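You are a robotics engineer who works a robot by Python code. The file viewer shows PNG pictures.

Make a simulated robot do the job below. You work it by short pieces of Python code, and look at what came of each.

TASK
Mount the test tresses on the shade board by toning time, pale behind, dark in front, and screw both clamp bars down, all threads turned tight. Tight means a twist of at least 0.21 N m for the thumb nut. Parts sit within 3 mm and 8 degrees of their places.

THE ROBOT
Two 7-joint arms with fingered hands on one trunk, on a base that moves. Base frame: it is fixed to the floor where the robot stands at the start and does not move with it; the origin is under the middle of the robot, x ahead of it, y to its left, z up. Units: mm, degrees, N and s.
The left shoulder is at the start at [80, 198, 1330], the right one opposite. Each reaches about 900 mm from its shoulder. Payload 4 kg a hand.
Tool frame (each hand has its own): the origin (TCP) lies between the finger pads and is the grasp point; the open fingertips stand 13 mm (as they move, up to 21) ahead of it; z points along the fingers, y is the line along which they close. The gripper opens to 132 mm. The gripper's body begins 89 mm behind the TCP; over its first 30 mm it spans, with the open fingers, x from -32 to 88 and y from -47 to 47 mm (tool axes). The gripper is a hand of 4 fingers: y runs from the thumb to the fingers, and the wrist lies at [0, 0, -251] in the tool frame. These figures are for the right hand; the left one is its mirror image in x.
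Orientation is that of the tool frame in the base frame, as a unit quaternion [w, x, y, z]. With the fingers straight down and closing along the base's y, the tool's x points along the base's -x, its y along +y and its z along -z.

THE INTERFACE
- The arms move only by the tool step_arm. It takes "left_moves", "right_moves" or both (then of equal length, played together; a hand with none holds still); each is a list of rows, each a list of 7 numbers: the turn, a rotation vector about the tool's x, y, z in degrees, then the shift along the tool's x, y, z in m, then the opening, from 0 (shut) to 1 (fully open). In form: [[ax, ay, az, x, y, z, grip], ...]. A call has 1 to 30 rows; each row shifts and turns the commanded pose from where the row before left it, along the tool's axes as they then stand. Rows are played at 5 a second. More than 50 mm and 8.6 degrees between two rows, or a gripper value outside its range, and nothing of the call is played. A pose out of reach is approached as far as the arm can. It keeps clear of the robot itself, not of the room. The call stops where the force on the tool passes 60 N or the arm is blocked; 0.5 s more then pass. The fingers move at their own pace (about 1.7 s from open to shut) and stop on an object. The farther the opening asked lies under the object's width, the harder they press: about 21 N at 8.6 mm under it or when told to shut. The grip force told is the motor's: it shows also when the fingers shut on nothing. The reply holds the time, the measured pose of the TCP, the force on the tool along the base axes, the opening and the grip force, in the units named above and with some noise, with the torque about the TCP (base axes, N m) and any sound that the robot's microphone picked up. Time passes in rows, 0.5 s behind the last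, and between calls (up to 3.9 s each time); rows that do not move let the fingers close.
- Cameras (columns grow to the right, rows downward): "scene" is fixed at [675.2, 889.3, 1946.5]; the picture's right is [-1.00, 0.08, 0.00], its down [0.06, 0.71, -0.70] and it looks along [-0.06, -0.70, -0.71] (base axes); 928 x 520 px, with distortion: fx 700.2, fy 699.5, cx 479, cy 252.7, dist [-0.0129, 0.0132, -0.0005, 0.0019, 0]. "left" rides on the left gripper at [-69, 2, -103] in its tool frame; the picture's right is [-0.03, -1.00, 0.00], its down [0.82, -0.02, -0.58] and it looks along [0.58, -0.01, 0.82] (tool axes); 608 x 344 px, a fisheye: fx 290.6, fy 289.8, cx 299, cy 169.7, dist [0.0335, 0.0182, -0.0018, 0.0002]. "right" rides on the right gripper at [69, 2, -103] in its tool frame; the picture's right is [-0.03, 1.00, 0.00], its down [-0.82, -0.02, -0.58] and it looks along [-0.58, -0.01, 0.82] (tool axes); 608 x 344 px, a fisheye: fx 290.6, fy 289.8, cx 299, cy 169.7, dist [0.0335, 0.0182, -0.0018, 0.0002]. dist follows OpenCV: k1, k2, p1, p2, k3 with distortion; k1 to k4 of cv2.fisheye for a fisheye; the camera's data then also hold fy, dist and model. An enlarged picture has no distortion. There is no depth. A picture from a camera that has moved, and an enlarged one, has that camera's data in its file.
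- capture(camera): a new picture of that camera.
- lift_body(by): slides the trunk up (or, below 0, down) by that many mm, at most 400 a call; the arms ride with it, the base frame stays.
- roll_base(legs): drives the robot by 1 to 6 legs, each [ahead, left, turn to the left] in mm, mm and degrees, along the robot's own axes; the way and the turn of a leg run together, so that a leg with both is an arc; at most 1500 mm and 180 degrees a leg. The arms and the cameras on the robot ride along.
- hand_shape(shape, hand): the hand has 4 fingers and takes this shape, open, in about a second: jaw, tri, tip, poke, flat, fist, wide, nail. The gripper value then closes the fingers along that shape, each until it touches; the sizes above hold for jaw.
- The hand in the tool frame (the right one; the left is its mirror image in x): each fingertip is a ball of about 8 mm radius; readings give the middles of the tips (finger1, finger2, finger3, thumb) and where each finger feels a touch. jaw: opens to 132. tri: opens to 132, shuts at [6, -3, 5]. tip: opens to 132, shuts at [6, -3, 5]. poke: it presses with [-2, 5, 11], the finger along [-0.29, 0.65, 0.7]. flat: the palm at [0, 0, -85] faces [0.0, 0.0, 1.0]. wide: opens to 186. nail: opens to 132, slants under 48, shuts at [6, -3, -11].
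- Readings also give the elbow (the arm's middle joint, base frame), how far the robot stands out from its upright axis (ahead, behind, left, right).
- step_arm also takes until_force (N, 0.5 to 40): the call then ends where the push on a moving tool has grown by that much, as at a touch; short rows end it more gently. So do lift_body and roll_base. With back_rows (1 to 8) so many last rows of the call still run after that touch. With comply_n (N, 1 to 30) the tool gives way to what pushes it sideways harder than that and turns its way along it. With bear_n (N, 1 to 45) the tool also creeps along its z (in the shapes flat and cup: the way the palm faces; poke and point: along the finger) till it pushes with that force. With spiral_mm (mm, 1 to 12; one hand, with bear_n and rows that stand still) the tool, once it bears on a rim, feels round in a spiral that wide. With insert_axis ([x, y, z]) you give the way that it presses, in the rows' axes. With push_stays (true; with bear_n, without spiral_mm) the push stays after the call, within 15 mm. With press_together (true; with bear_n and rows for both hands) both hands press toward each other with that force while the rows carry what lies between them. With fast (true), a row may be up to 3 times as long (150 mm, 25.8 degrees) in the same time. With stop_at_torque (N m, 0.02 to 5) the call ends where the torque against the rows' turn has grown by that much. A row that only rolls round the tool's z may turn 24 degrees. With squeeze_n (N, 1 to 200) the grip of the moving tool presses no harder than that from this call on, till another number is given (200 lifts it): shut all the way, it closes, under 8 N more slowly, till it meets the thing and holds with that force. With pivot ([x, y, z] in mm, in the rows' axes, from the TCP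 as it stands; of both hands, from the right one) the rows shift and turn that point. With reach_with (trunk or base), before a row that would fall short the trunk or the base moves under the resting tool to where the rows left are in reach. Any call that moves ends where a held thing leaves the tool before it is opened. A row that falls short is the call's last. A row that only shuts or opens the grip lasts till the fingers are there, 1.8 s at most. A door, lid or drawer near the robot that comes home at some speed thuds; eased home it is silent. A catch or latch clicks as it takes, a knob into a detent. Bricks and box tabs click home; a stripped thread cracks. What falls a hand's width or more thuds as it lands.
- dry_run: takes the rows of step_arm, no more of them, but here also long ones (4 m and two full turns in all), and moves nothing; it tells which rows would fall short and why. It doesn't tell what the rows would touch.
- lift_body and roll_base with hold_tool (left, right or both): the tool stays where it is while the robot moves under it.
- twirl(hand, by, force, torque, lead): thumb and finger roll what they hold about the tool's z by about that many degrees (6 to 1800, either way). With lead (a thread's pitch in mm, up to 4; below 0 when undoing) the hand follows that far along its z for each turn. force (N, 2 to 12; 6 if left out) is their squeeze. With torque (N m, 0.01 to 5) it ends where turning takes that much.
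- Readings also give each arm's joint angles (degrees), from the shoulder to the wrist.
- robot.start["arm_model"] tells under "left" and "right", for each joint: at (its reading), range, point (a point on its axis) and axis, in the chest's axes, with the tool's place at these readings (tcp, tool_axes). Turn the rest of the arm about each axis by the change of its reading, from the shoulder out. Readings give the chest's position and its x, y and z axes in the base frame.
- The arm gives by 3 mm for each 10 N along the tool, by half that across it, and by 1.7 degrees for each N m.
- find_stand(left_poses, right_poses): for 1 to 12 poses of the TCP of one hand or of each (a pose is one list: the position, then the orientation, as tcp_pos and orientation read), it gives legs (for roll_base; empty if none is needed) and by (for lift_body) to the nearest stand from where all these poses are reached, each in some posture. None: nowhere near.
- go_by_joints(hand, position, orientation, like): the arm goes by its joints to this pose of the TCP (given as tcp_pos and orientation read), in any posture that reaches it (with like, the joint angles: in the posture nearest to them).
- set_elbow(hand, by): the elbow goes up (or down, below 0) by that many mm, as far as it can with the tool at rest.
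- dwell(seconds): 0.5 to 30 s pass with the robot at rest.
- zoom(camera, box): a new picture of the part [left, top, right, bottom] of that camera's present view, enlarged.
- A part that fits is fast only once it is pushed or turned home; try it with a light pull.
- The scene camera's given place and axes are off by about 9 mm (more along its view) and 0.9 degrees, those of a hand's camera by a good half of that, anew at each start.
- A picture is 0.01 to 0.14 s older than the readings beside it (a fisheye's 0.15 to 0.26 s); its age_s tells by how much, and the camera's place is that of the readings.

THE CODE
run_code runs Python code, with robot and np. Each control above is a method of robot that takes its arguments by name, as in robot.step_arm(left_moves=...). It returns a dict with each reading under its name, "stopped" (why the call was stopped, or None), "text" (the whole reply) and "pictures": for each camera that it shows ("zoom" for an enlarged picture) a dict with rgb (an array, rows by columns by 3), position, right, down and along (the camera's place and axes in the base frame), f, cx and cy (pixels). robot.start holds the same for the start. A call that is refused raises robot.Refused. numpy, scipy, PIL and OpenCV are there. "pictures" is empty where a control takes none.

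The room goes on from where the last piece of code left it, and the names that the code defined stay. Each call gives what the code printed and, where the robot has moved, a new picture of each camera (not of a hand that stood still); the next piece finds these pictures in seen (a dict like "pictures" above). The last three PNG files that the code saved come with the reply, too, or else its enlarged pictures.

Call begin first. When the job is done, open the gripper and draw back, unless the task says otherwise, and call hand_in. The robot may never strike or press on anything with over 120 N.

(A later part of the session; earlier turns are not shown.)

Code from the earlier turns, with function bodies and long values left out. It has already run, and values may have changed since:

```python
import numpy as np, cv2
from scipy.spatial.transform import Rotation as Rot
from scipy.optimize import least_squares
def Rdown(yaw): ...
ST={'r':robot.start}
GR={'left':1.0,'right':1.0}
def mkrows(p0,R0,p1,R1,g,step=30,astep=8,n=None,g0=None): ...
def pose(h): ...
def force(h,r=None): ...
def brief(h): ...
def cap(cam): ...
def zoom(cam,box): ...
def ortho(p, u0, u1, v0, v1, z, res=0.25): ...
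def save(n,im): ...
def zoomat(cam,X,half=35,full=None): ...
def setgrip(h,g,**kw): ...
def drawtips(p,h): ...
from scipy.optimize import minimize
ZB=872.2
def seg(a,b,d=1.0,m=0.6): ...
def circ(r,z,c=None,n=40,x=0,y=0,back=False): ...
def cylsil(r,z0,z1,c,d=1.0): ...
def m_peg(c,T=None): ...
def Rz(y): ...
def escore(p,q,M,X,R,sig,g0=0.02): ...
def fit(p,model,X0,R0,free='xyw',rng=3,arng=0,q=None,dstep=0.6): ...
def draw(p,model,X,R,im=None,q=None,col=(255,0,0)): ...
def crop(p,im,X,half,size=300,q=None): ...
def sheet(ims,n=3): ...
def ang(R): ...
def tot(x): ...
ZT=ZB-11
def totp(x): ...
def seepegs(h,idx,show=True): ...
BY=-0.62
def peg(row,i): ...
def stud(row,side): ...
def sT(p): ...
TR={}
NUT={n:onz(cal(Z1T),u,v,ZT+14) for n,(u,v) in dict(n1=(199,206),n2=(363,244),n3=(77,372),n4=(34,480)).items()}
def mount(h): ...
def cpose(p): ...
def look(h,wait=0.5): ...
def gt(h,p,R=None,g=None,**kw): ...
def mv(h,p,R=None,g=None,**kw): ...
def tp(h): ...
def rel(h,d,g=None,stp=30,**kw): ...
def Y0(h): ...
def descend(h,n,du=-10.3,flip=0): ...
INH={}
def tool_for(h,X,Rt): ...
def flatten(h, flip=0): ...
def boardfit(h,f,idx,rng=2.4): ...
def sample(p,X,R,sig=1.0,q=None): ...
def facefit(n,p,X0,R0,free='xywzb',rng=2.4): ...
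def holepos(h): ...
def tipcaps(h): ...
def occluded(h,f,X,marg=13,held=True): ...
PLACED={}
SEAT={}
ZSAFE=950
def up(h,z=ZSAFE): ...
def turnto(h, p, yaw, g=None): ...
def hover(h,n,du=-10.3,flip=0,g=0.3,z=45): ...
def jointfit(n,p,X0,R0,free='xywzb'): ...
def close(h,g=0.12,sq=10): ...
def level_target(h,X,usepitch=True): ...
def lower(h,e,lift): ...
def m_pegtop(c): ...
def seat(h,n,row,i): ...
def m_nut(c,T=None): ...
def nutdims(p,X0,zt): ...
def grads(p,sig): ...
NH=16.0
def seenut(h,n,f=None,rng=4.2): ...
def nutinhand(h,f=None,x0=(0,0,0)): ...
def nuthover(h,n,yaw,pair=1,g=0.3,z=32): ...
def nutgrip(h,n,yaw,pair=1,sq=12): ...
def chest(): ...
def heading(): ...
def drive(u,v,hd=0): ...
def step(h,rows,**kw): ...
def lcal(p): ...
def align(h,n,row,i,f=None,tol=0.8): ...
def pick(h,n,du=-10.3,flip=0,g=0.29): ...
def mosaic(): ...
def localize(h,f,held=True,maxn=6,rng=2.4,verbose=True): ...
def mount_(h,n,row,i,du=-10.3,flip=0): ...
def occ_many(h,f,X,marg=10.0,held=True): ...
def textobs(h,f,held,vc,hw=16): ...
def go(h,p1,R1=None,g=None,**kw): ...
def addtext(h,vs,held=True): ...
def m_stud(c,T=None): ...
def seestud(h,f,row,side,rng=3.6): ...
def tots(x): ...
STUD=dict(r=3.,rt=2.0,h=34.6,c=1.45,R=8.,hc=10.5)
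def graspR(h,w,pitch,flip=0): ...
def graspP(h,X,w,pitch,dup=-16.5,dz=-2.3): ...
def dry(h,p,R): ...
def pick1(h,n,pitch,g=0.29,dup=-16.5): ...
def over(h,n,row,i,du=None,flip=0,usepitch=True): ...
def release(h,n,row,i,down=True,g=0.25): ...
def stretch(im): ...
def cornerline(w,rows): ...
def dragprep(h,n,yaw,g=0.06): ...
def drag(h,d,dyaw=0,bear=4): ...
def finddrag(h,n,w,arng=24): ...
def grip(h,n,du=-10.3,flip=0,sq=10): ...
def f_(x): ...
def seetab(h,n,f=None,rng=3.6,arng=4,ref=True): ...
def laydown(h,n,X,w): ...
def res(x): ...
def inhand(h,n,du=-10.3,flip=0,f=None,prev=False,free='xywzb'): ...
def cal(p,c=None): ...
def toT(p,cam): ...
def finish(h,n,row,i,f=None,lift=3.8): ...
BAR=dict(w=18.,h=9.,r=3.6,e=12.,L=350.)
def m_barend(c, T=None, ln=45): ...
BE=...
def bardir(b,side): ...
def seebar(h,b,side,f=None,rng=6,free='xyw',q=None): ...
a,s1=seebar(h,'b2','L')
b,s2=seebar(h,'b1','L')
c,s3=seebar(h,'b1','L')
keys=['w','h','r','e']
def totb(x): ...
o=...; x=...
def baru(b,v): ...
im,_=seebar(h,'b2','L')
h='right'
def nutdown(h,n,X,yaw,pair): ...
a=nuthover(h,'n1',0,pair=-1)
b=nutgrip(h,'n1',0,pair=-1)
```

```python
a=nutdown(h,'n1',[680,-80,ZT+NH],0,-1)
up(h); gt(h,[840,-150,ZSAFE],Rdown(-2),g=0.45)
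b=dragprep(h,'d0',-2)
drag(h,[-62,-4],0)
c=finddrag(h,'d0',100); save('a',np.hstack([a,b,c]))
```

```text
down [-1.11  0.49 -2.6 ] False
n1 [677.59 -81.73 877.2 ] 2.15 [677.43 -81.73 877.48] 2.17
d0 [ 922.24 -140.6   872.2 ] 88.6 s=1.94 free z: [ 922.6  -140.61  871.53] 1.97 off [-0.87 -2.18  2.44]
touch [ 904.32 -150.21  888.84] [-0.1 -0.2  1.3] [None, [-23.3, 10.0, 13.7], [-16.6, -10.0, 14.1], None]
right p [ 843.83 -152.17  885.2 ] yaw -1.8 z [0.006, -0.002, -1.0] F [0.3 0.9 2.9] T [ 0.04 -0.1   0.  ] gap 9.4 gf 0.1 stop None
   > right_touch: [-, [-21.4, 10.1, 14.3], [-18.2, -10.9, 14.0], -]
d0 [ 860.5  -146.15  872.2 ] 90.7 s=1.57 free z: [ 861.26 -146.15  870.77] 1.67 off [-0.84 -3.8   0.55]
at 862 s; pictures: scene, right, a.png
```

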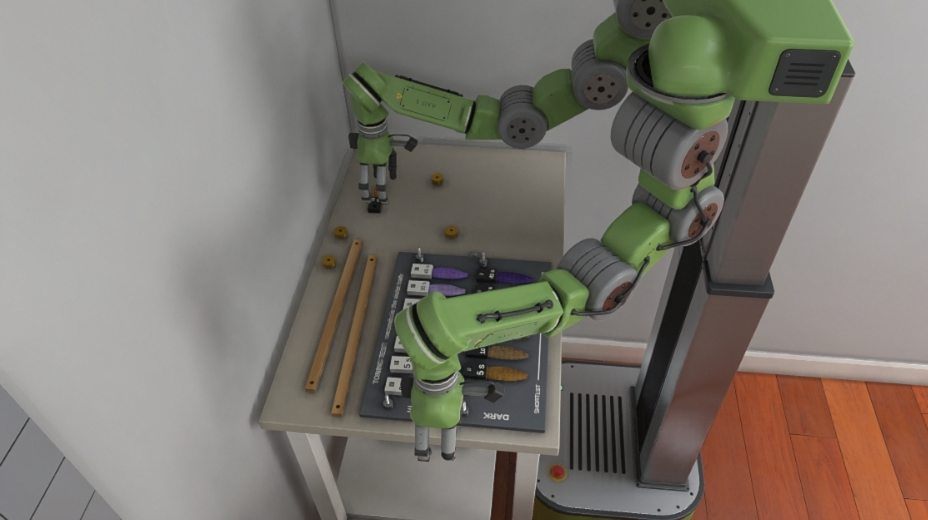

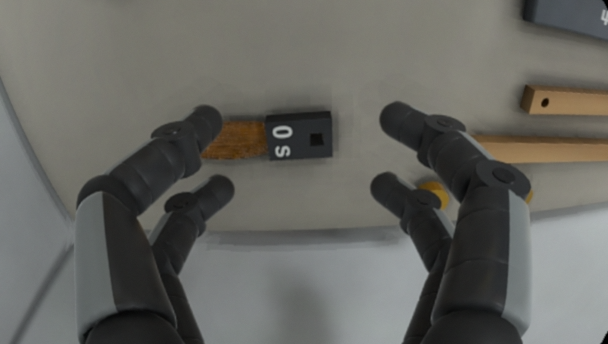

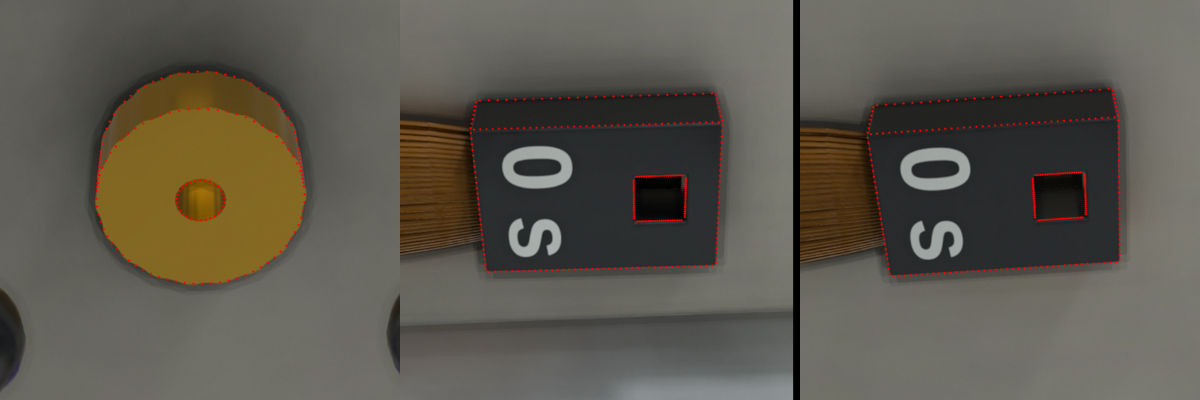

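```python
gt('left',[620,530,1000],Rdown(180))
def pick1(h,n,pitch,g=0.29,dup=-16.5):
    X,w=TR[n]; t,R=graspP(h,X,w,pitch,dup)
    up(h); turnto(h,[t[0],t[1],ZSAFE],w+Y0(h),g); gt(h,t+[0,0,30],R)
    a=seetab(h,n); X,w=TR[n]; t,R=graspP(h,X,w,pitch,dup)
    gt(h,t+[0,0,6],R,stp=10); step(h,mkrows(*pose(h),pose(h)[0]+[0,0,-10],pose(h)[1],GR[h],1.5),until_force=2.5)
    f=look(h); tt,_=cpose(f); X0=np.array([X[0],X[1],X[2]+(tt[2]-t[2]-1.0)]); p=zoomat(h,X0-Rz(w)[:,0]*10,34,f)
    X1,Rr,s=facefit(n,p,X0,Rz(w),'xyw'); t1,R=graspP(h,X1,ang(Rr),pitch,dup); e=t1-tt; print('centre err',e[:2],'dz',tt[2]-t[2],s)
    if abs(tt[2]-t[2]-1)>3.5: raise RuntimeError('touch height odd')
    if np.hypot(*e[:2])>1.6:
        rel(h,[e[0]*0.8,e[1]*0.8,1.0]); step(h,mkrows(*pose(h),pose(h)[0]+[0,0,-4],pose(h)[1],GR[h],1),until_force=2.5)
    if force(h)[2]<1.5: rel(h,[0,0,-1.0])
    close(h,g=0.07,sq=12)
    INH[h]=(R.T@(X1-t1-[0,0,0.5]),R.T@Rr)
    rel(h,[0,0,16],stp=8); rel(h,[0,0,30])
    return np.hstack([a,inhand(h,n,prev=True)])
setgrip(h,0.29)
b=pick1(h,'d0',10,dup=-16); save('b',b); brief(h)
t,R=level_target(h,peg(0,0)); up(h); gt(h,[720,-50,ZSAFE],R)
c,f=over(h,'d0',0,0,usepitch=True)
save('a',np.hstack([c,finish(h,'d0',0,0,f)]))
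```

```text
d0 [ 863.33 -147.14  872.2 ] 91.7 s=1.60 free z: [ 863.32 -146.49  871.2 ] 1.65 off [ 2.   -3.32  0.42]
centre err [0.36 0.04] dz 1.0784818477078488 0.989400327205658
closed 19.0 11.9 [[18.9, 17.1, 7.7], None, None, [19.2, -14.8, 7.5]]
inhand [2.11 1.72 6.52] zfit 7.3 rpy [0.07 9.4  0.4 ] ncc=0.917 es=1.92
right p [ 860.88 -140.91  922.9 ] yaw 91.7 z [-0.008, 0.173, -0.985] F [0.9 0.1 0. ] T [-0.03  0.    0.01] gap 17.7 gf 11.7 stop None
inhand [1.79 1.02 7.19] zfit 8.2 rpy [0.   8.69 0.  ] ncc=0.963 es=1.86
  loc [(0, 2), (1, 0), (1, 1), (0, 3)] corr [1.49 0.05 0.29] res 0.5
hole - peg [ 4.24  1.36 13.2 ] yaw -0.3
  loc [(0, 2), (1, 0), (0, 3), (1, 1)] corr [ 0.85 -0.47  0.14] res 0.5
hole - peg [ 1.55 -0.15 13.35] yaw -0.3
  loc [(0, 2), (1, 0), (0, 3), (1, 1), (0, 4)] corr [0.95 1.67 0.48] res 0.8
hole - peg [ 0.83 -0.19 13.69] yaw -0.3
  loc [(0, 2), (1, 0), (0, 3), (1, 1), (0, 4)] corr [ 1.08  0.22 -0.52] res 0.4
hole - peg [-0.19  0.18 12.39] yaw -0.3
lift now 5.2 F [-0.8  1.   0. ] False
opened 34.9 [-0.4  0.9 -0.2] None
  loc [(0, 0), (0, 2), (1, 0), (0, 3), (1, 1), (0, 4)] corr [ 1.81 -0.54  0.7 ] res 0.5
seat d0 [-0.41  0.26  0.53] [ 0.    0.06 -0.57] 0.974
at 897 s; pictures: scene, right, left, b.png, a.png
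```

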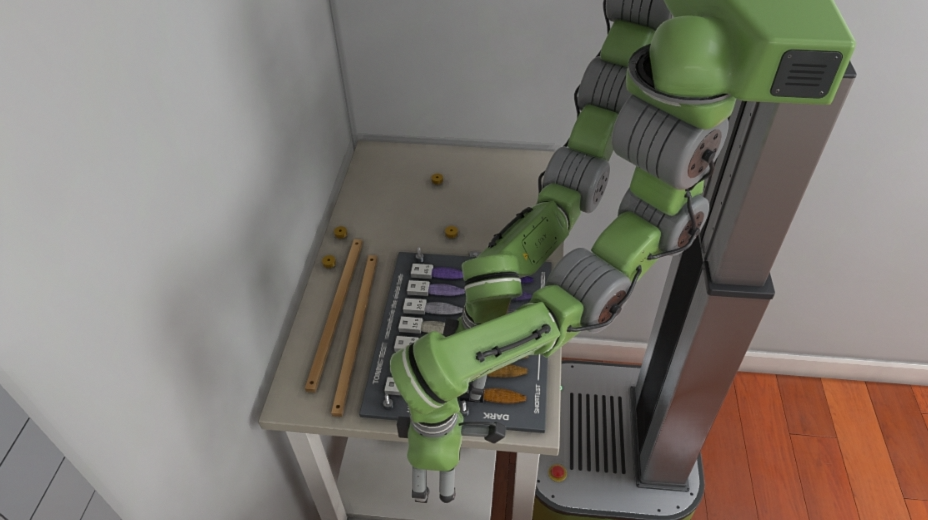

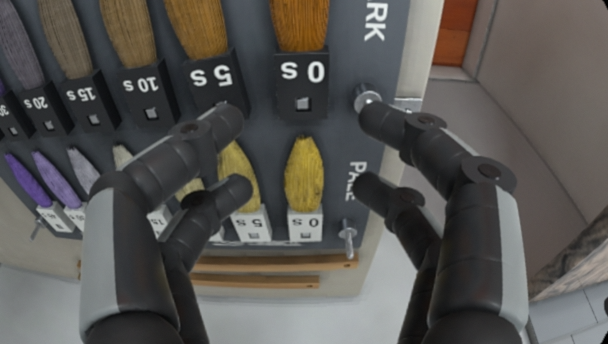

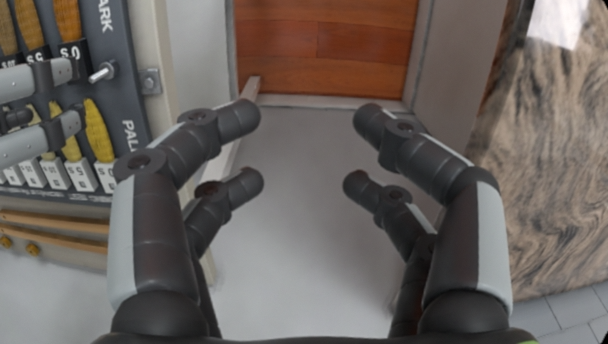

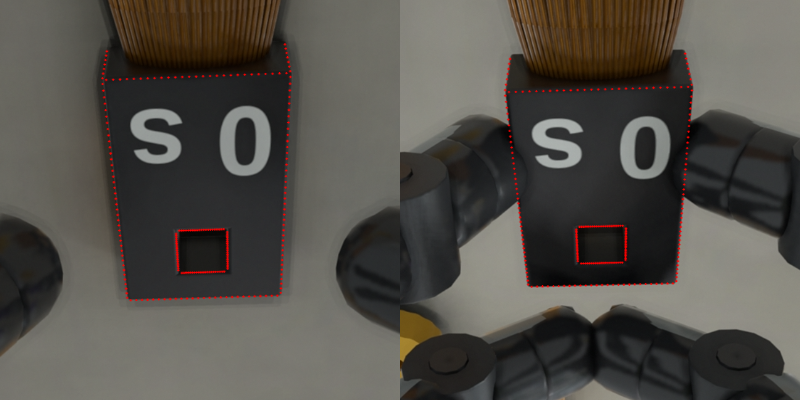

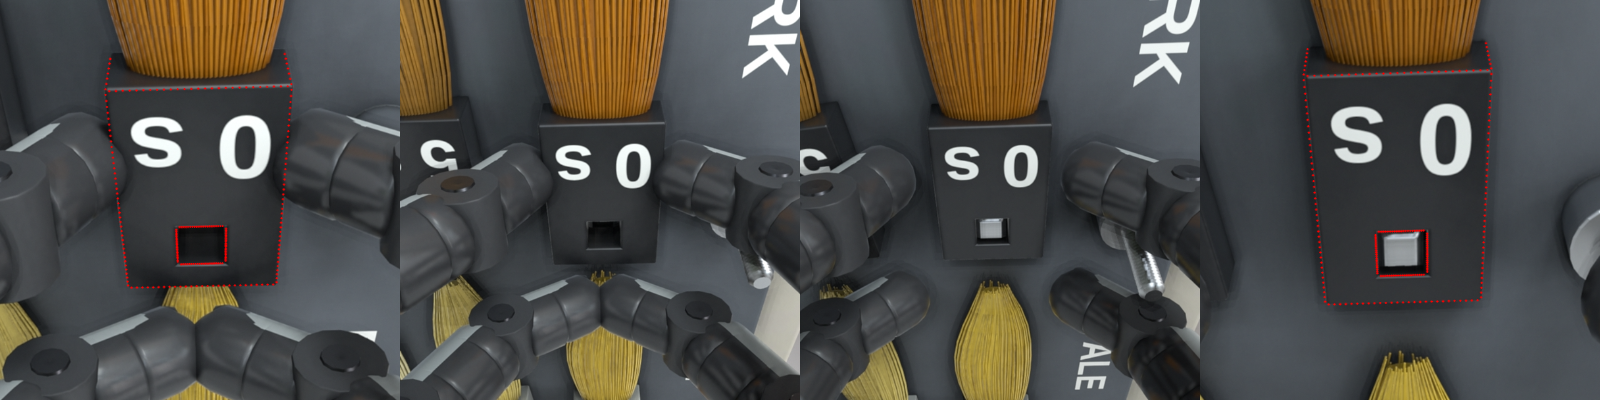

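```python
def inspect_row(h,row,idxs,vs,z=945):
    ims={}
    for v,ii in zip(vs,idxs):
        gt(h,[peg(row,0)[0]-8,v,z],Rdown(Y0(h)),g=1.0); f=look(h,1); localize(h,f,held=False,verbose=False)
        for i in ii:
            n=PLACED[(row,i)]; X0=peg(row,i)+[0,0,11]; p=zoomat(h,X0-[10,0,0],34,f); q=lcal(p); d=q['position']-cal(p)['position']
            X,R,s=facefit(n,p,X0-d,Rz(BY),'xywz'); X,R,s,es=jointfit(n,p,X,R,'xywzab')
            e=Rot.from_matrix(R).as_euler('xyz',degrees=True); print(row,i,n,X+d-X0,'roll %.1f pitch %.1f yaw %.1f'%(e[0],e[1],e[2]-BY),'%.2f'%s); SEAT[n]=(X+d,R)
            ims[i]=ortho(q,X0[0]-38,X0[0]+16,X0[1]-20,X0[1]+20,X0[2],0.25)
    return np.hstack([ims[i] for i in sorted(ims)])
up(h)
a=inspect_row(h,0,[(0,1),(2,3,4),(5,6)],[290,184,70])
b=inspect_row(h,1,[(5,6),(2,3,4),(0,1)],[70,184,255])
save('a',np.vstack([b,a]))
```

```text
0 0 d0 [-0.11  0.14  0.01] roll 0.2 pitch -0.7 yaw 0.0 0.98
0 1 d5 [-0.39 -0.17  0.79] roll -0.5 pitch -0.2 yaw 5.9 0.98
0 2 d10 [ 0.54  0.33 -0.61] roll -0.6 pitch -0.0 yaw -0.7 0.96
0 3 d15 [ 0.18 -0.24  0.44] roll 0.9 pitch -0.7 yaw -0.1 0.99
0 4 d20 [-0.18  0.26  1.27] roll 2.4 pitch -0.3 yaw -0.6 0.99
0 5 d30 [-0.2  -0.53  1.14] roll 0.9 pitch -0.3 yaw 1.7 0.99
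0 6 d45 [-0.42 -0.34  0.35] roll -0.0 pitch -0.5 yaw 0.2 0.99
1 5 p30 [-0.53 -0.31  0.8 ] roll 0.1 pitch -0.2 yaw 1.1 0.97
1 6 p45 [-0.32 -0.03  0.31] roll 0.4 pitch -0.5 yaw 0.3 0.98
1 2 p10 [-0.52  0.64  1.17] roll -0.3 pitch -0.2 yaw -0.1 0.91
1 3 p15 [-0.53  0.43  1.14] roll 0.2 pitch 0.1 yaw -0.6 0.97
1 4 p20 [-0.88  1.    0.99] roll 0.5 pitch -0.2 yaw 0.9 0.97
1 0 p0 [-0.68 -0.41  1.08] roll -0.3 pitch -0.3 yaw -0.3 0.96
1 1 p5 [-1.06 -0.12  1.68] roll 0.2 pitch 0.1 yaw 3.0 0.97
Traceback (most recent call last):
  File "code94", line 15, in <module>
    save('a',np.vstack([b,a]))
             ~~~~~~~~~^^^^^^^
ValueError: all the input array dimensions except for the concatenation axis must match exactly, but along dimension 1, the array at index 0 has size 1121 and the array at index 1 has size 1120
at 911 s; pictures: scene, right, 1852_zoom.png, 1853_zoom.png, 1854_zoom.png
```

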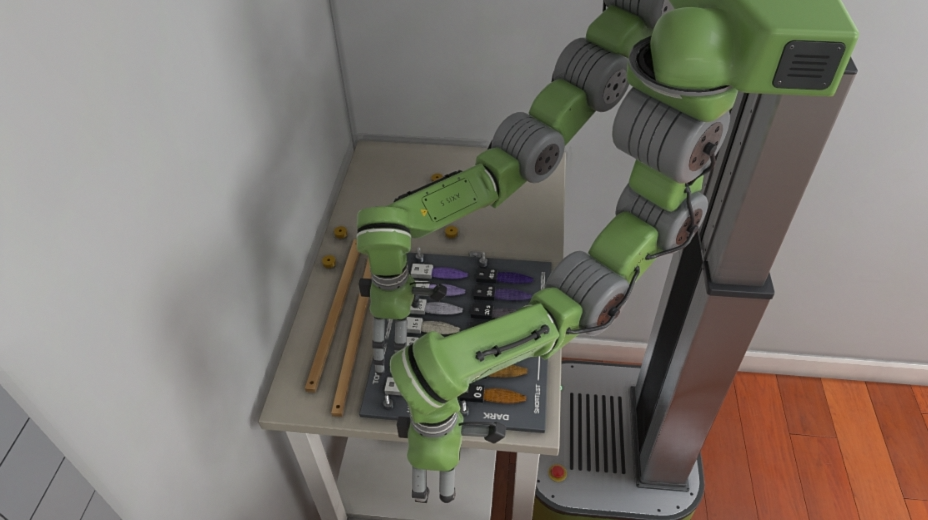

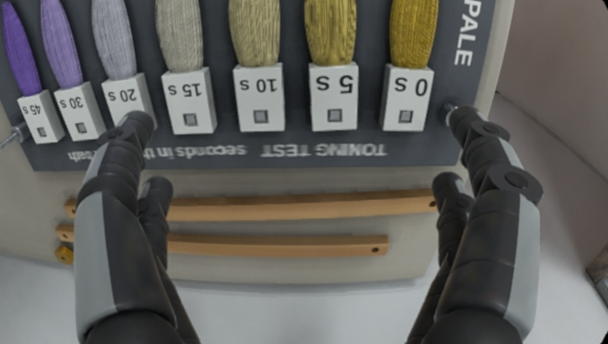

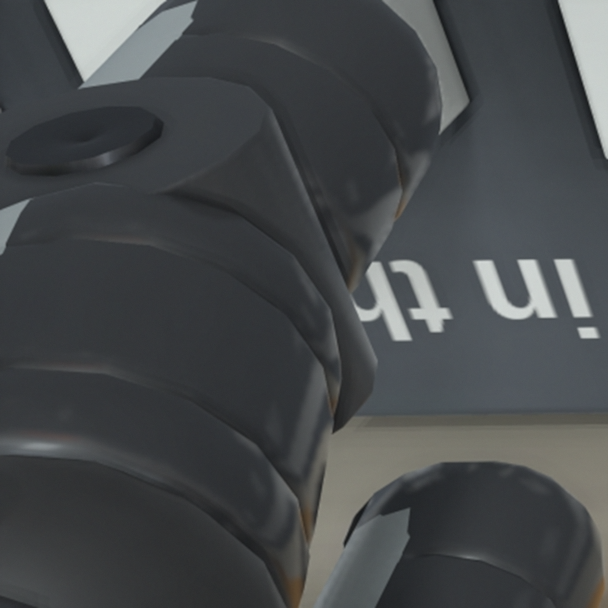

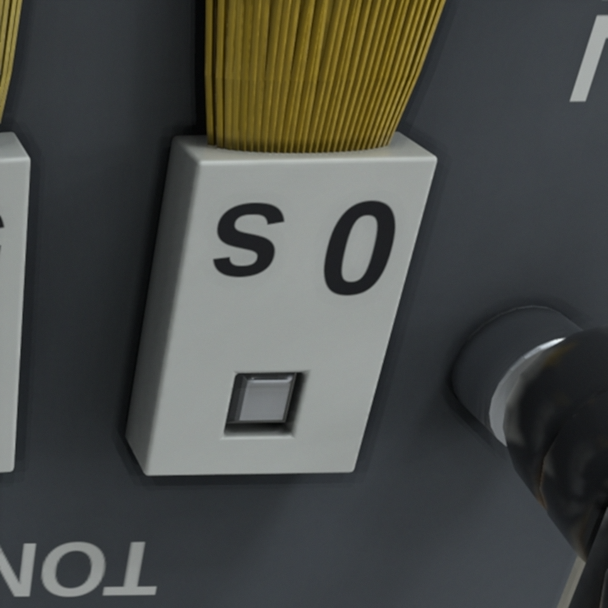

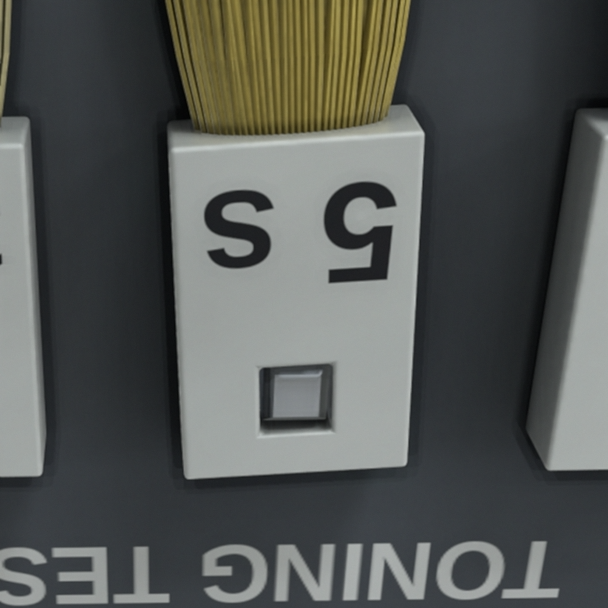

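```python
def tabyaw(h,row,i):
    n=PLACED[(row,i)]; X0=peg(row,i)+[0,0,11]
    f=look(h); p=zoomat(h,X0-[10,0,0],34,f)
    X,R,s=facefit(n,p,X0,Rz(BY),'xywz'); X,R,s,es=jointfit(n,p,X,R,'xywzb'); e=Rot.from_matrix(R).as_euler('xyz',degrees=True)
    print(n,X-X0,'pitch %.1f yaw %.1f'%(e[1],e[2]-BY),'%.2f'%s); SEAT[n]=(X,R); return e[2]-BY,crop(p,p['rgb'],X0-[10,0,0],34,400)
def stroke(h,row,i,w,gain=1.0):
    c=peg(row,i)+Rz(BY+w)@np.array([-52,0,0])-[18,0,0]
    gt(h,[c[0],c[1],ZB+50],Rdown(Y0(h)),g=0.02); setgrip(h,0.02,squeeze_n=200); look(h)
    gt(h,[c[0],c[1],ZB+31],stp=8)
    r=step(h,mkrows(*pose(h),pose(h)[0]+[0,0,-14],pose(h)[1],GR[h],1.2),until_force=2.0); print('touch',tp(h)[2]-ZB,r.get(h+'_touch'),bool(r['stopped']))
    dv=52*np.radians(w)*gain
    r=step(h,mkrows(*pose(h),pose(h)[0]+[0,dv,0],pose(h)[1],GR[h],1.0),bear_n=2.0); print(force(h),r.get(h+'_touch'))
    rel(h,[0,0,10],stp=5); gt(h,[peg(row,i)[0]-12,peg(row,i)[1],ZB+62],g=0.5); setgrip(h,0.5)
    return tabyaw(h,row,i)
w,im=stroke(h,0,1,5.9); save('a',im)
```

```text
touch 21.363162777492334 None True
[-0.01 -1.63  2.9 ] [None, None, [-22.8, -8.5, 13.4], None]
d5 [-1.01 -1.38  0.42] pitch -0.4 yaw -0.6 0.97
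at 923 s; pictures: scene, right, a.png
```

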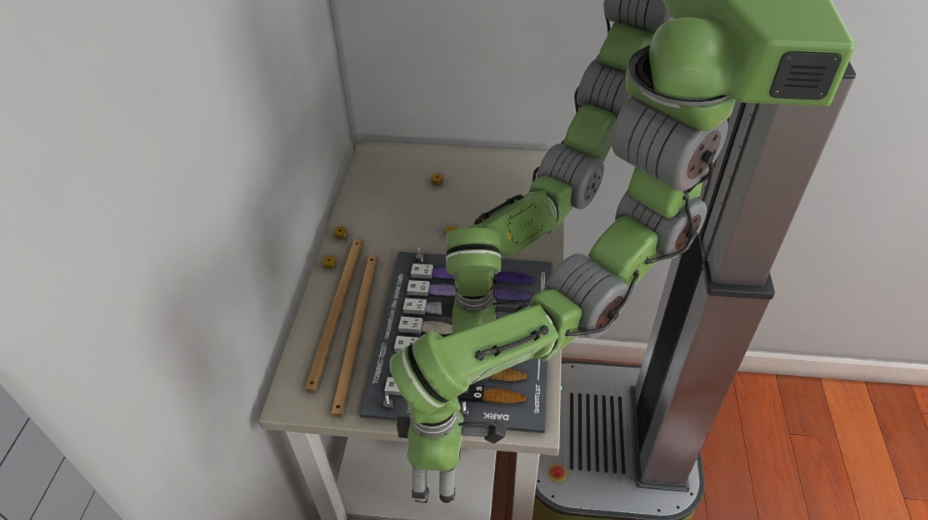

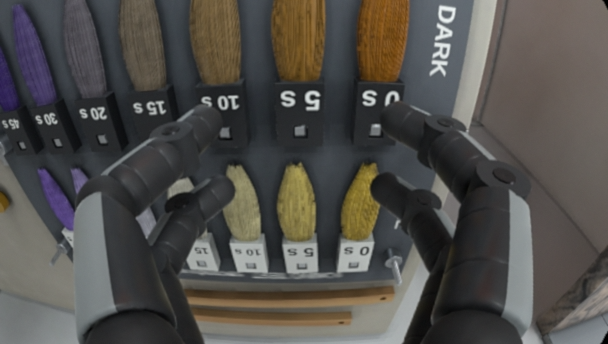

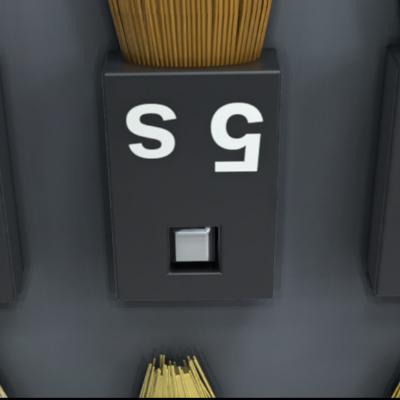

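```python
def stroke(h,row,i,w,gain=1.0):
    c=peg(row,i)+Rz(BY+w)@np.array([-52,0,0])-[18,0,0]
    gt(h,[c[0],c[1],ZB+50],Rdown(Y0(h)),g=0.02); setgrip(h,0.02,squeeze_n=200); look(h)
    gt(h,[c[0],c[1],ZB+29],stp=8)
    r=step(h,mkrows(*pose(h),pose(h)[0]+[0,0,-12],pose(h)[1],GR[h],1.2),until_force=2.0); print('touch',tp(h)[2]-ZB,r.get(h+'_touch'),bool(r['stopped']))
    dv=52*np.radians(w)*gain
    r=step(h,mkrows(*pose(h),pose(h)[0]+[0,dv,0],pose(h)[1],GR[h],1.0),bear_n=2.0); print(force(h),r.get(h+'_touch'))
    rel(h,[0,0,10],stp=5); rel(h,[0,0,30]); gt(h,[peg(row,i)[0]-35,peg(row,i)[1],ZB+68],g=0.5); setgrip(h,0.5)
    return tabyaw(h,row,i)
w,im=stroke(h,1,1,3.0,0.9); save('a',im)
```

```text
touch 21.963162777492244 [None, [-23.3, 7.3, 13.8], None, None] True
[ 0.21 -1.69  0.3 ] [None, None, [-23.4, -7.6, 13.6], None]
p5 [-1.16  0.23  1.04] pitch 0.2 yaw 2.2 0.98
at 933 s; pictures: scene, right, a.png
```

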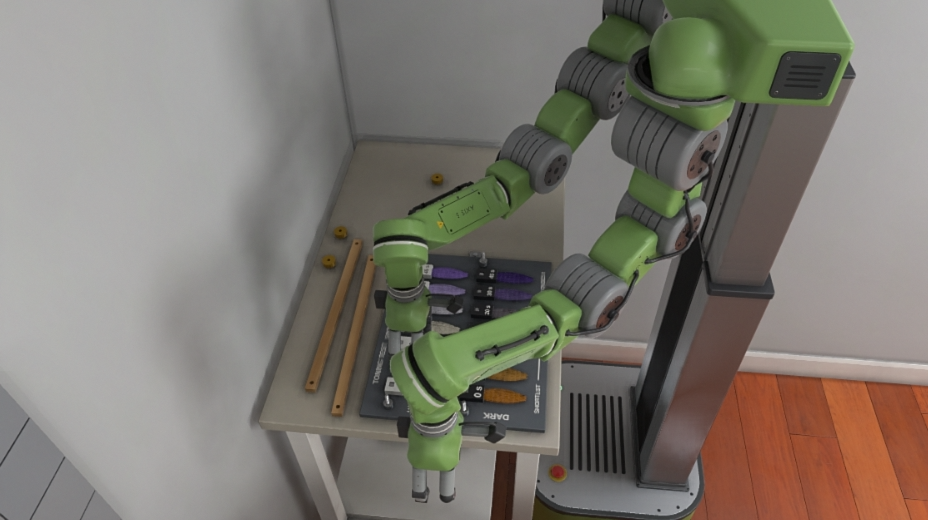

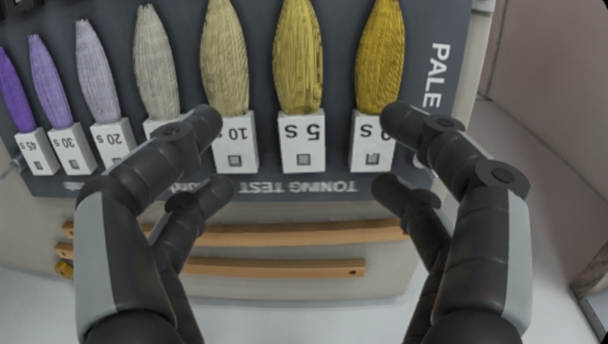

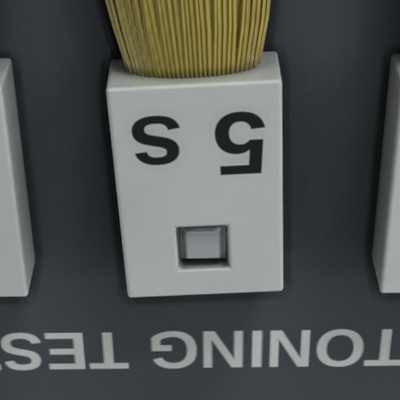

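```python
w,im=stroke(h,1,1,2.2,1.5)
up(h); gt(h,[660,0,ZSAFE+10],Rdown(0),g=1.0); gt(h,[620,-130,ZSAFE+10],Rdown(90))
h='left'
gt(h,[700,400,990],Rdown(200)); gt(h,[800,300,ZSAFE],Rdown(271.7),g=0.6)
gt(h,[824,330,925]); a,_=seebar(h,'b1','L')
BE[('b1','R')]=BE[('b1','L')]-350*Rz(91.66)[:,0]
def bargrip(h,b,vg):
    w=bardir(b,'L'); R=Rdown(w+180)
    gt(h,[baru(b,vg),vg,925],R,g=0.22); setgrip(h,0.22); gt(h,[baru(b,vg),vg,ZT+36],R); f=look(h)
    # centre on the bar's edges seen between the fingers
    X0=np.array([baru(b,vg),vg,ZT+10]); p=zoomat(h,X0,36,f); p['chan']='y'
    X,Rr,s=fit(p,m_barmid,X0,Rz(w),'xw',rng=3); print('mid',X-X0,ang(Rr),s)
    R=Rdown(ang(Rr)+180); gt(h,[X[0],vg,ZT+20],R,stp=10)
    step(h,mkrows(*pose(h),pose(h)[0]+[0,0,-10],pose(h)[1],GR[h],1.5),until_force=2.5); rel(h,[0,0,-0.8]); print(tp(h),force(h))
    return cv2.resize(zoom(h,[210,70,400,260])['rgb'],(400,400))
def m_barmid(c): return np.vstack([seg((-32,9,0),(32,9,0)),seg((-32,-9,0),(32,-9,0))])
b=bargrip(h,'b1',205); save('a',np.hstack([im,a,b]))
```

```text
touch 20.54715162208595 [None, [-22.7, 8.0, 13.5], None, None] True
[ 1.03 -0.62  3.9 ] [None, [-22.8, 8.2, 13.8], [-22.8, -8.6, 14.1], None]
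p5 [-1.58 -0.57  1.53] pitch 0.0 yaw 2.1 0.98
b1 L [825.44 365.29 871.2 ] 91.56 s=1.89
mid [-0.02 -2.4   0.  ] 91.4662983572483 1.335005373840841
[831.28 204.33 873.82] [-1.24 -0.43  2.5 ]
at 961 s; pictures: scene, right, left, a.png
```

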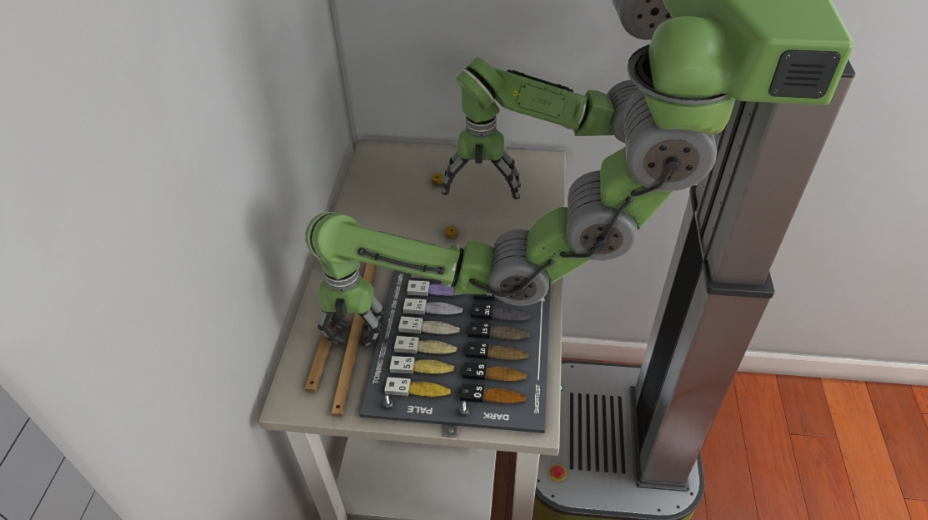

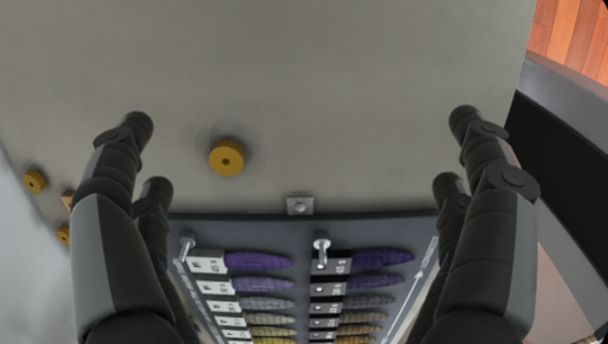

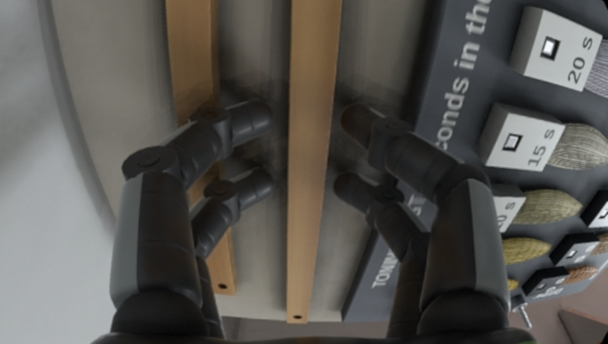

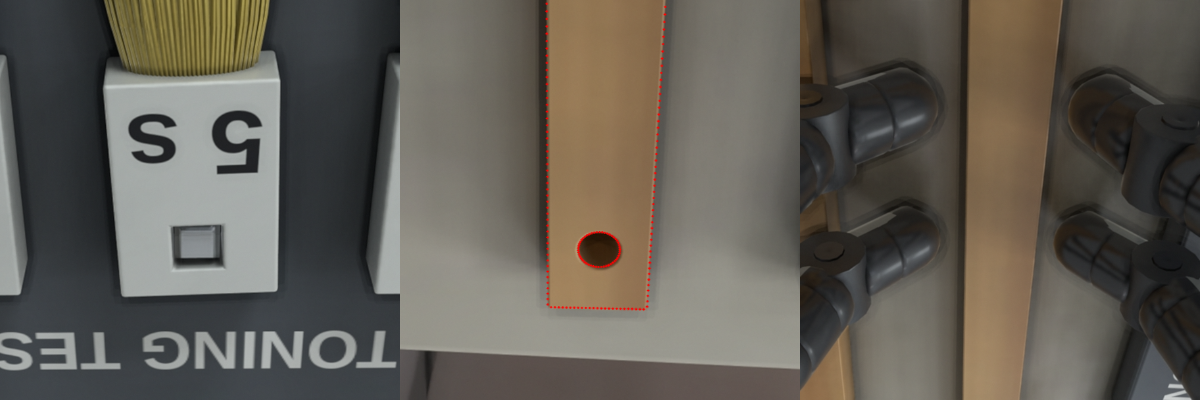

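```python
f=look(h); t0,R0=cpose(f); close(h,g=0.03,sq=16)
Rb=Rz(bardir('b1','L')); INH[h]=(R0.T@(BE[('b1','L')]-t0),R0.T@Rb); print(INH[h][0])
rel(h,[0,0,12],stp=4); rel(h,[0,0,65],stp=12); brief(h)
t,R=tool_for(h,stud(0,'L')+[0,0,34.6+10+15],Rz(90+BY))
gt(h,[t[0],t[1],950],R,stp=15); gt(h,t,R,stp=8)
gt('right',[602,-65,ZSAFE+5],Rdown(90))
f=look('right',1); pr=zoomat('right',stud(0,'R')+[0,0,38],50,f)
s=cap('scene'); ps=zoomat('scene',stud(0,'L')+[0,0,35],45,s)
save('a',pr['rgb']); save('b',ps['rgb']); brief(h); print(ST['r'].get('left_touch'))
```

```text
closed 13.1 10.7 [[-18.2, 10.4, 5.3], [17.8, 9.2, 4.2], [18.6, -9.9, 8.8], [-19.1, -14.0, 10.5]]
[159.49  -1.02   3.59]
left p [829.9  209.05 950.1 ] yaw -88.4 z [0.001, 0.002, -1.0] F [-0.5 -0.2 -1.1] T [-0.02  0.05 -0.01] gap 14.6 gf 16.4 stop None
left p [604.99 203.05 935.6 ] yaw -90.8 z [0.0, 0.0, -1.0] F [-0.1 -0.8 -1. ] T [ 0.01 -0.01 -0.01] gap 14.7 gf 15.7 stop None
[[-19.0, 9.5, 4.0], [17.5, 9.9, 4.6], [17.8, -8.2, 4.0], [-19.2, -7.9, 5.7]]
at 973 s; pictures: scene, right, left, a.png, b.png
```

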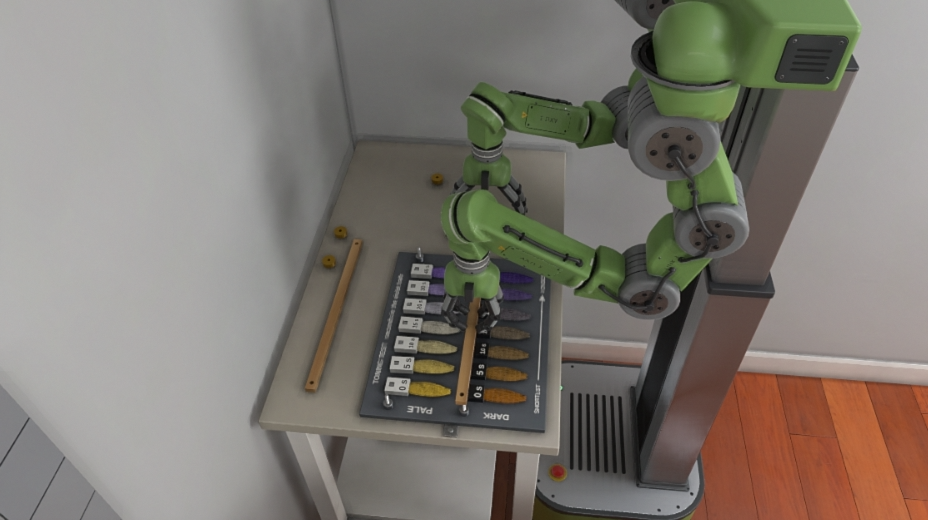

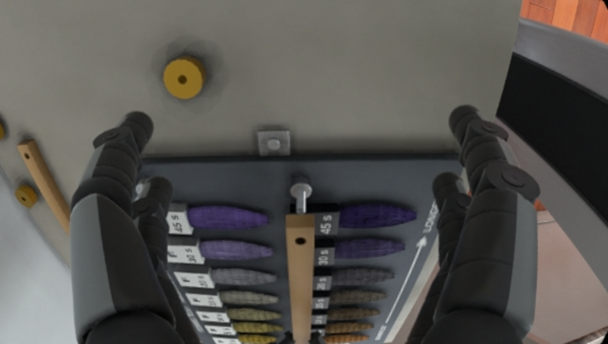

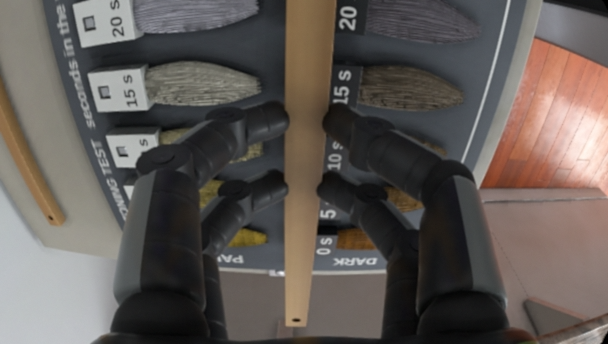

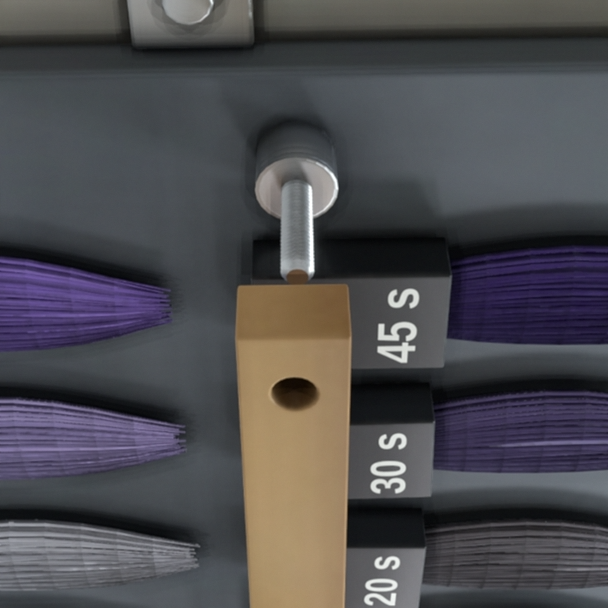

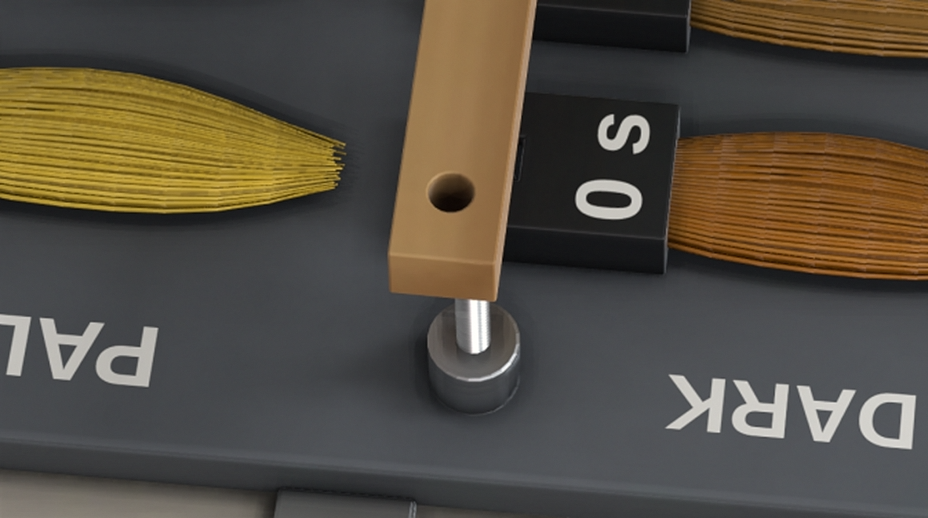

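```python
BAR.update(h=9.9,e=12.95,r=3.66)
def m_studlow(c):
    T=STUD; return np.vstack([cylsil(T['r'],T['hc']+1,T['hc']+13,c,0.5),circ(T['R'],T['hc'],c,n=70),circ(T['R'],0,c,n=50),cylsil(T['R'],0,T['hc'],c)])
SCOFF={}
def endray(cam,row,side,Xg,f,studq=None):
    S0=stud(row,side); p=zoomat(cam,S0+[0,0,30],42,f); q=cal(p)
    if studq is None:
        Xs,_,s1=fit(p,m_studlow,S0+SCOFF.get((cam,row,side),0),np.eye(3),'xy',rng=6 if (cam,row,side) not in SCOFF else 2.4); d=Xs-S0
        if cam=='scene': SCOFF[(cam,row,side)]=d
    else: d=studq; s1=0; Xs=S0+d
    R0=Rz(BY+(90 if side=='L' else -90))
    X,R,s2=fit(p,m_barend,Xg+d,R0,'xyw',rng=6)
    im=draw(p,m_studlow,Xs,np.eye(3)); im=draw(p,m_barend,X,R,im,col=(0,255,0))
    o=q['position']-d; dd=X-q['position']; dd/=np.linalg.norm(dd)
    return (o,dd),crop(p,im,Xs+[0,0,28],34,400),(round(float(s1),2),round(float(s2),2)),d
def barstate(row,h='left',lefton=True):
    fl=look(h,0.8); t,R=cpose(fl); XL,Rb=holepos(h); XR=XL-Rb[:,0]*350
    p=zoomat(h,XL-Rb[:,0]*10,30,fl); X,_,s=fit(p,m_barend,XL,Rb,'xyw',rng=4.2)
    oL=cal(p)['position']; dL=X-oL; dL/=np.linalg.norm(dL)
    # left hole in the hand: keep the distance along the bar, take the rest from the ray
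    xl=R.T@(oL-t); dl=R.T@dL; k=(INH[h][0][0]-xl[0])/dl[0]; hl=xl+k*dl
    slope=(-(R@hl)[2]-BZ)/INH[h][0][0]     # left end lower by this per mm
    (o1,d1),im1,s1,dR=endray('right',row,'R',XR,cap('right')); (o2,d2),im2,s2,_=endray('scene',row,'L',XL,cap('scene'))
    def res(x):
        A,B=x[:3],x[3:]; e1=A-o1; e2=B-o2; fr=1-INH[h][0][0]/350
        return np.r_[(e1-d1*(e1@d1))/0.15,(e2-d2*(e2@d2))/0.25,(np.linalg.norm(A-B)-350)/0.2,((A[2]-B[2])/350-slope)*350/1.0,(A[2]+(B[2]-A[2])*fr-(t[2]-BZ))/1.0]
    o=least_squares(res,np.r_[XR,XL]); eR=o.x[:3]-stud(row,'R')-[0,0,9.9]; eL=o.x[3:]-stud(row,'L')-[0,0,9.9]
    print('R',eR,'L',eL,'| scores',s1,s2,round(float(s),2),'res',o.fun[-3:],'hl',hl)
    return eR,eL,np.hstack([im1,im2])
BZ=3.4
eR,eL,im=barstate(0); save('a',im)
```

```text
R [ 0.82  2.4  43.68] L [ 2.48  2.36 51.02] | scores (1.72, 1.57) (2.09, 1.69) 2.01 res [ 0.29 -0.48 -2.63] hl [159.49   0.33   0.28]
at 974 s; pictures: scene, a.png
```

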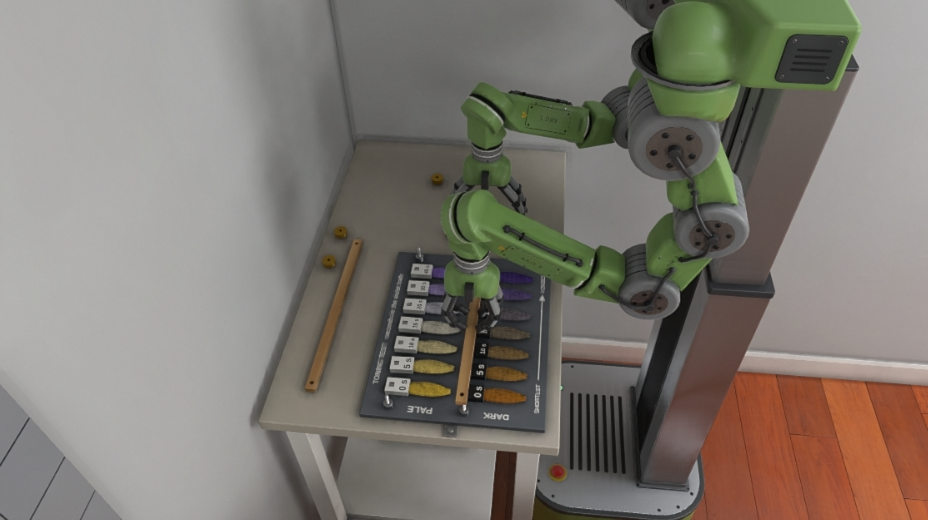

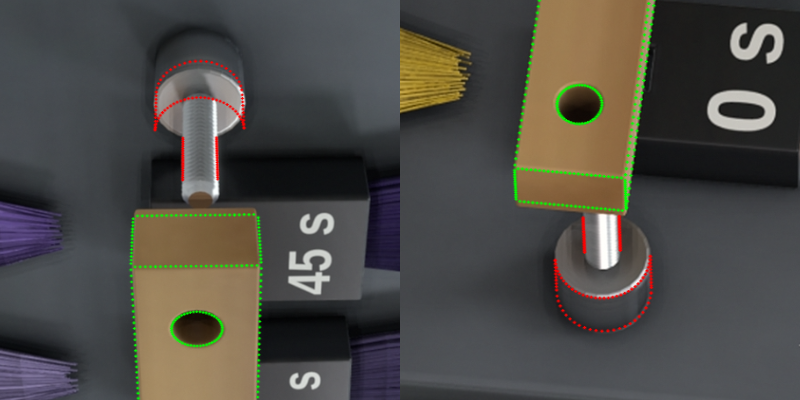

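```python
BAR.update(h=11.0)
for k in BE: BE[k][2]=ZT+11
def m_studlow(c):
    T=STUD; C=circ(T['R'],T['hc'],n=90); d=c[:2]/np.linalg.norm(c[:2]); C=C[(C[:,:2]@d)>-6.5]
    return np.vstack([cylsil(T['r'],T['hc']+1,T['hc']+13,c,0.6),C,circ(T['R'],0,c,n=40),cylsil(T['R'],0,T['hc'],c)])
def barstate(row,h='left'):
    fl=look(h,0.8); t,R=cpose(fl); XL,Rb=holepos(h); XR=XL-Rb[:,0]*350
    p=zoomat(h,XL-Rb[:,0]*10,30,fl); X,_,s=fit(p,m_barend,XL,Rb,'xyw',rng=4.2)
    oL=cal(p)['position']; dL=X-oL; dL/=np.linalg.norm(dL)
    xl=R.T@(oL-t); dl=R.T@dL; k=(INH[h][0][0]-xl[0])/dl[0]; hl=xl+k*dl
    slope=(-(R@hl)[2]-BZ)/INH[h][0][0]
    (o1,d1),im1,s1,dR=endray('right',row,'R',XR,cap('right')); (o2,d2),im2,s2,_=endray('scene',row,'L',XL,cap('scene'))
    def res(x):
        A,B=x[:3],x[3:]; e1=A-o1; e2=B-o2; fr=1-INH[h][0][0]/350
        return np.r_[(e1-d1*(e1@d1))/0.15,(e2-d2*(e2@d2))/0.25,(np.linalg.norm(A-B)-350)/0.2,((A[2]-B[2])/350-slope)*350/1.0,(A[2]+(B[2]-A[2])*fr-(t[2]-BZ))/1.0]
    o=least_squares(res,np.r_[XR,XL]); eR=o.x[:3]-stud(row,'R')-[0,0,11]; eL=o.x[3:]-stud(row,'L')-[0,0,11]
    print('R',eR,'L',eL,'| scores',s1,s2,round(float(s),2),'res',o.fun[-3:],'hl',hl,'dR',dR)
    return eR,eL,np.hstack([im1,im2])
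BZ=2.4; INH[h][0][2]=2.4
eR,eL,im=barstate(0); save('a',im)
```

```text
R [ 0.87  3.72 46.84] L [ 2.36  3.68 51.65] | scores (2.18, 1.61) (2.1, 1.85) 1.97 res [ 0.08 -0.14 -0.74] hl [159.49   0.37   0.27] dR [ 1.18 -0.04  0.  ]
at 975 s; pictures: scene, a.png
```

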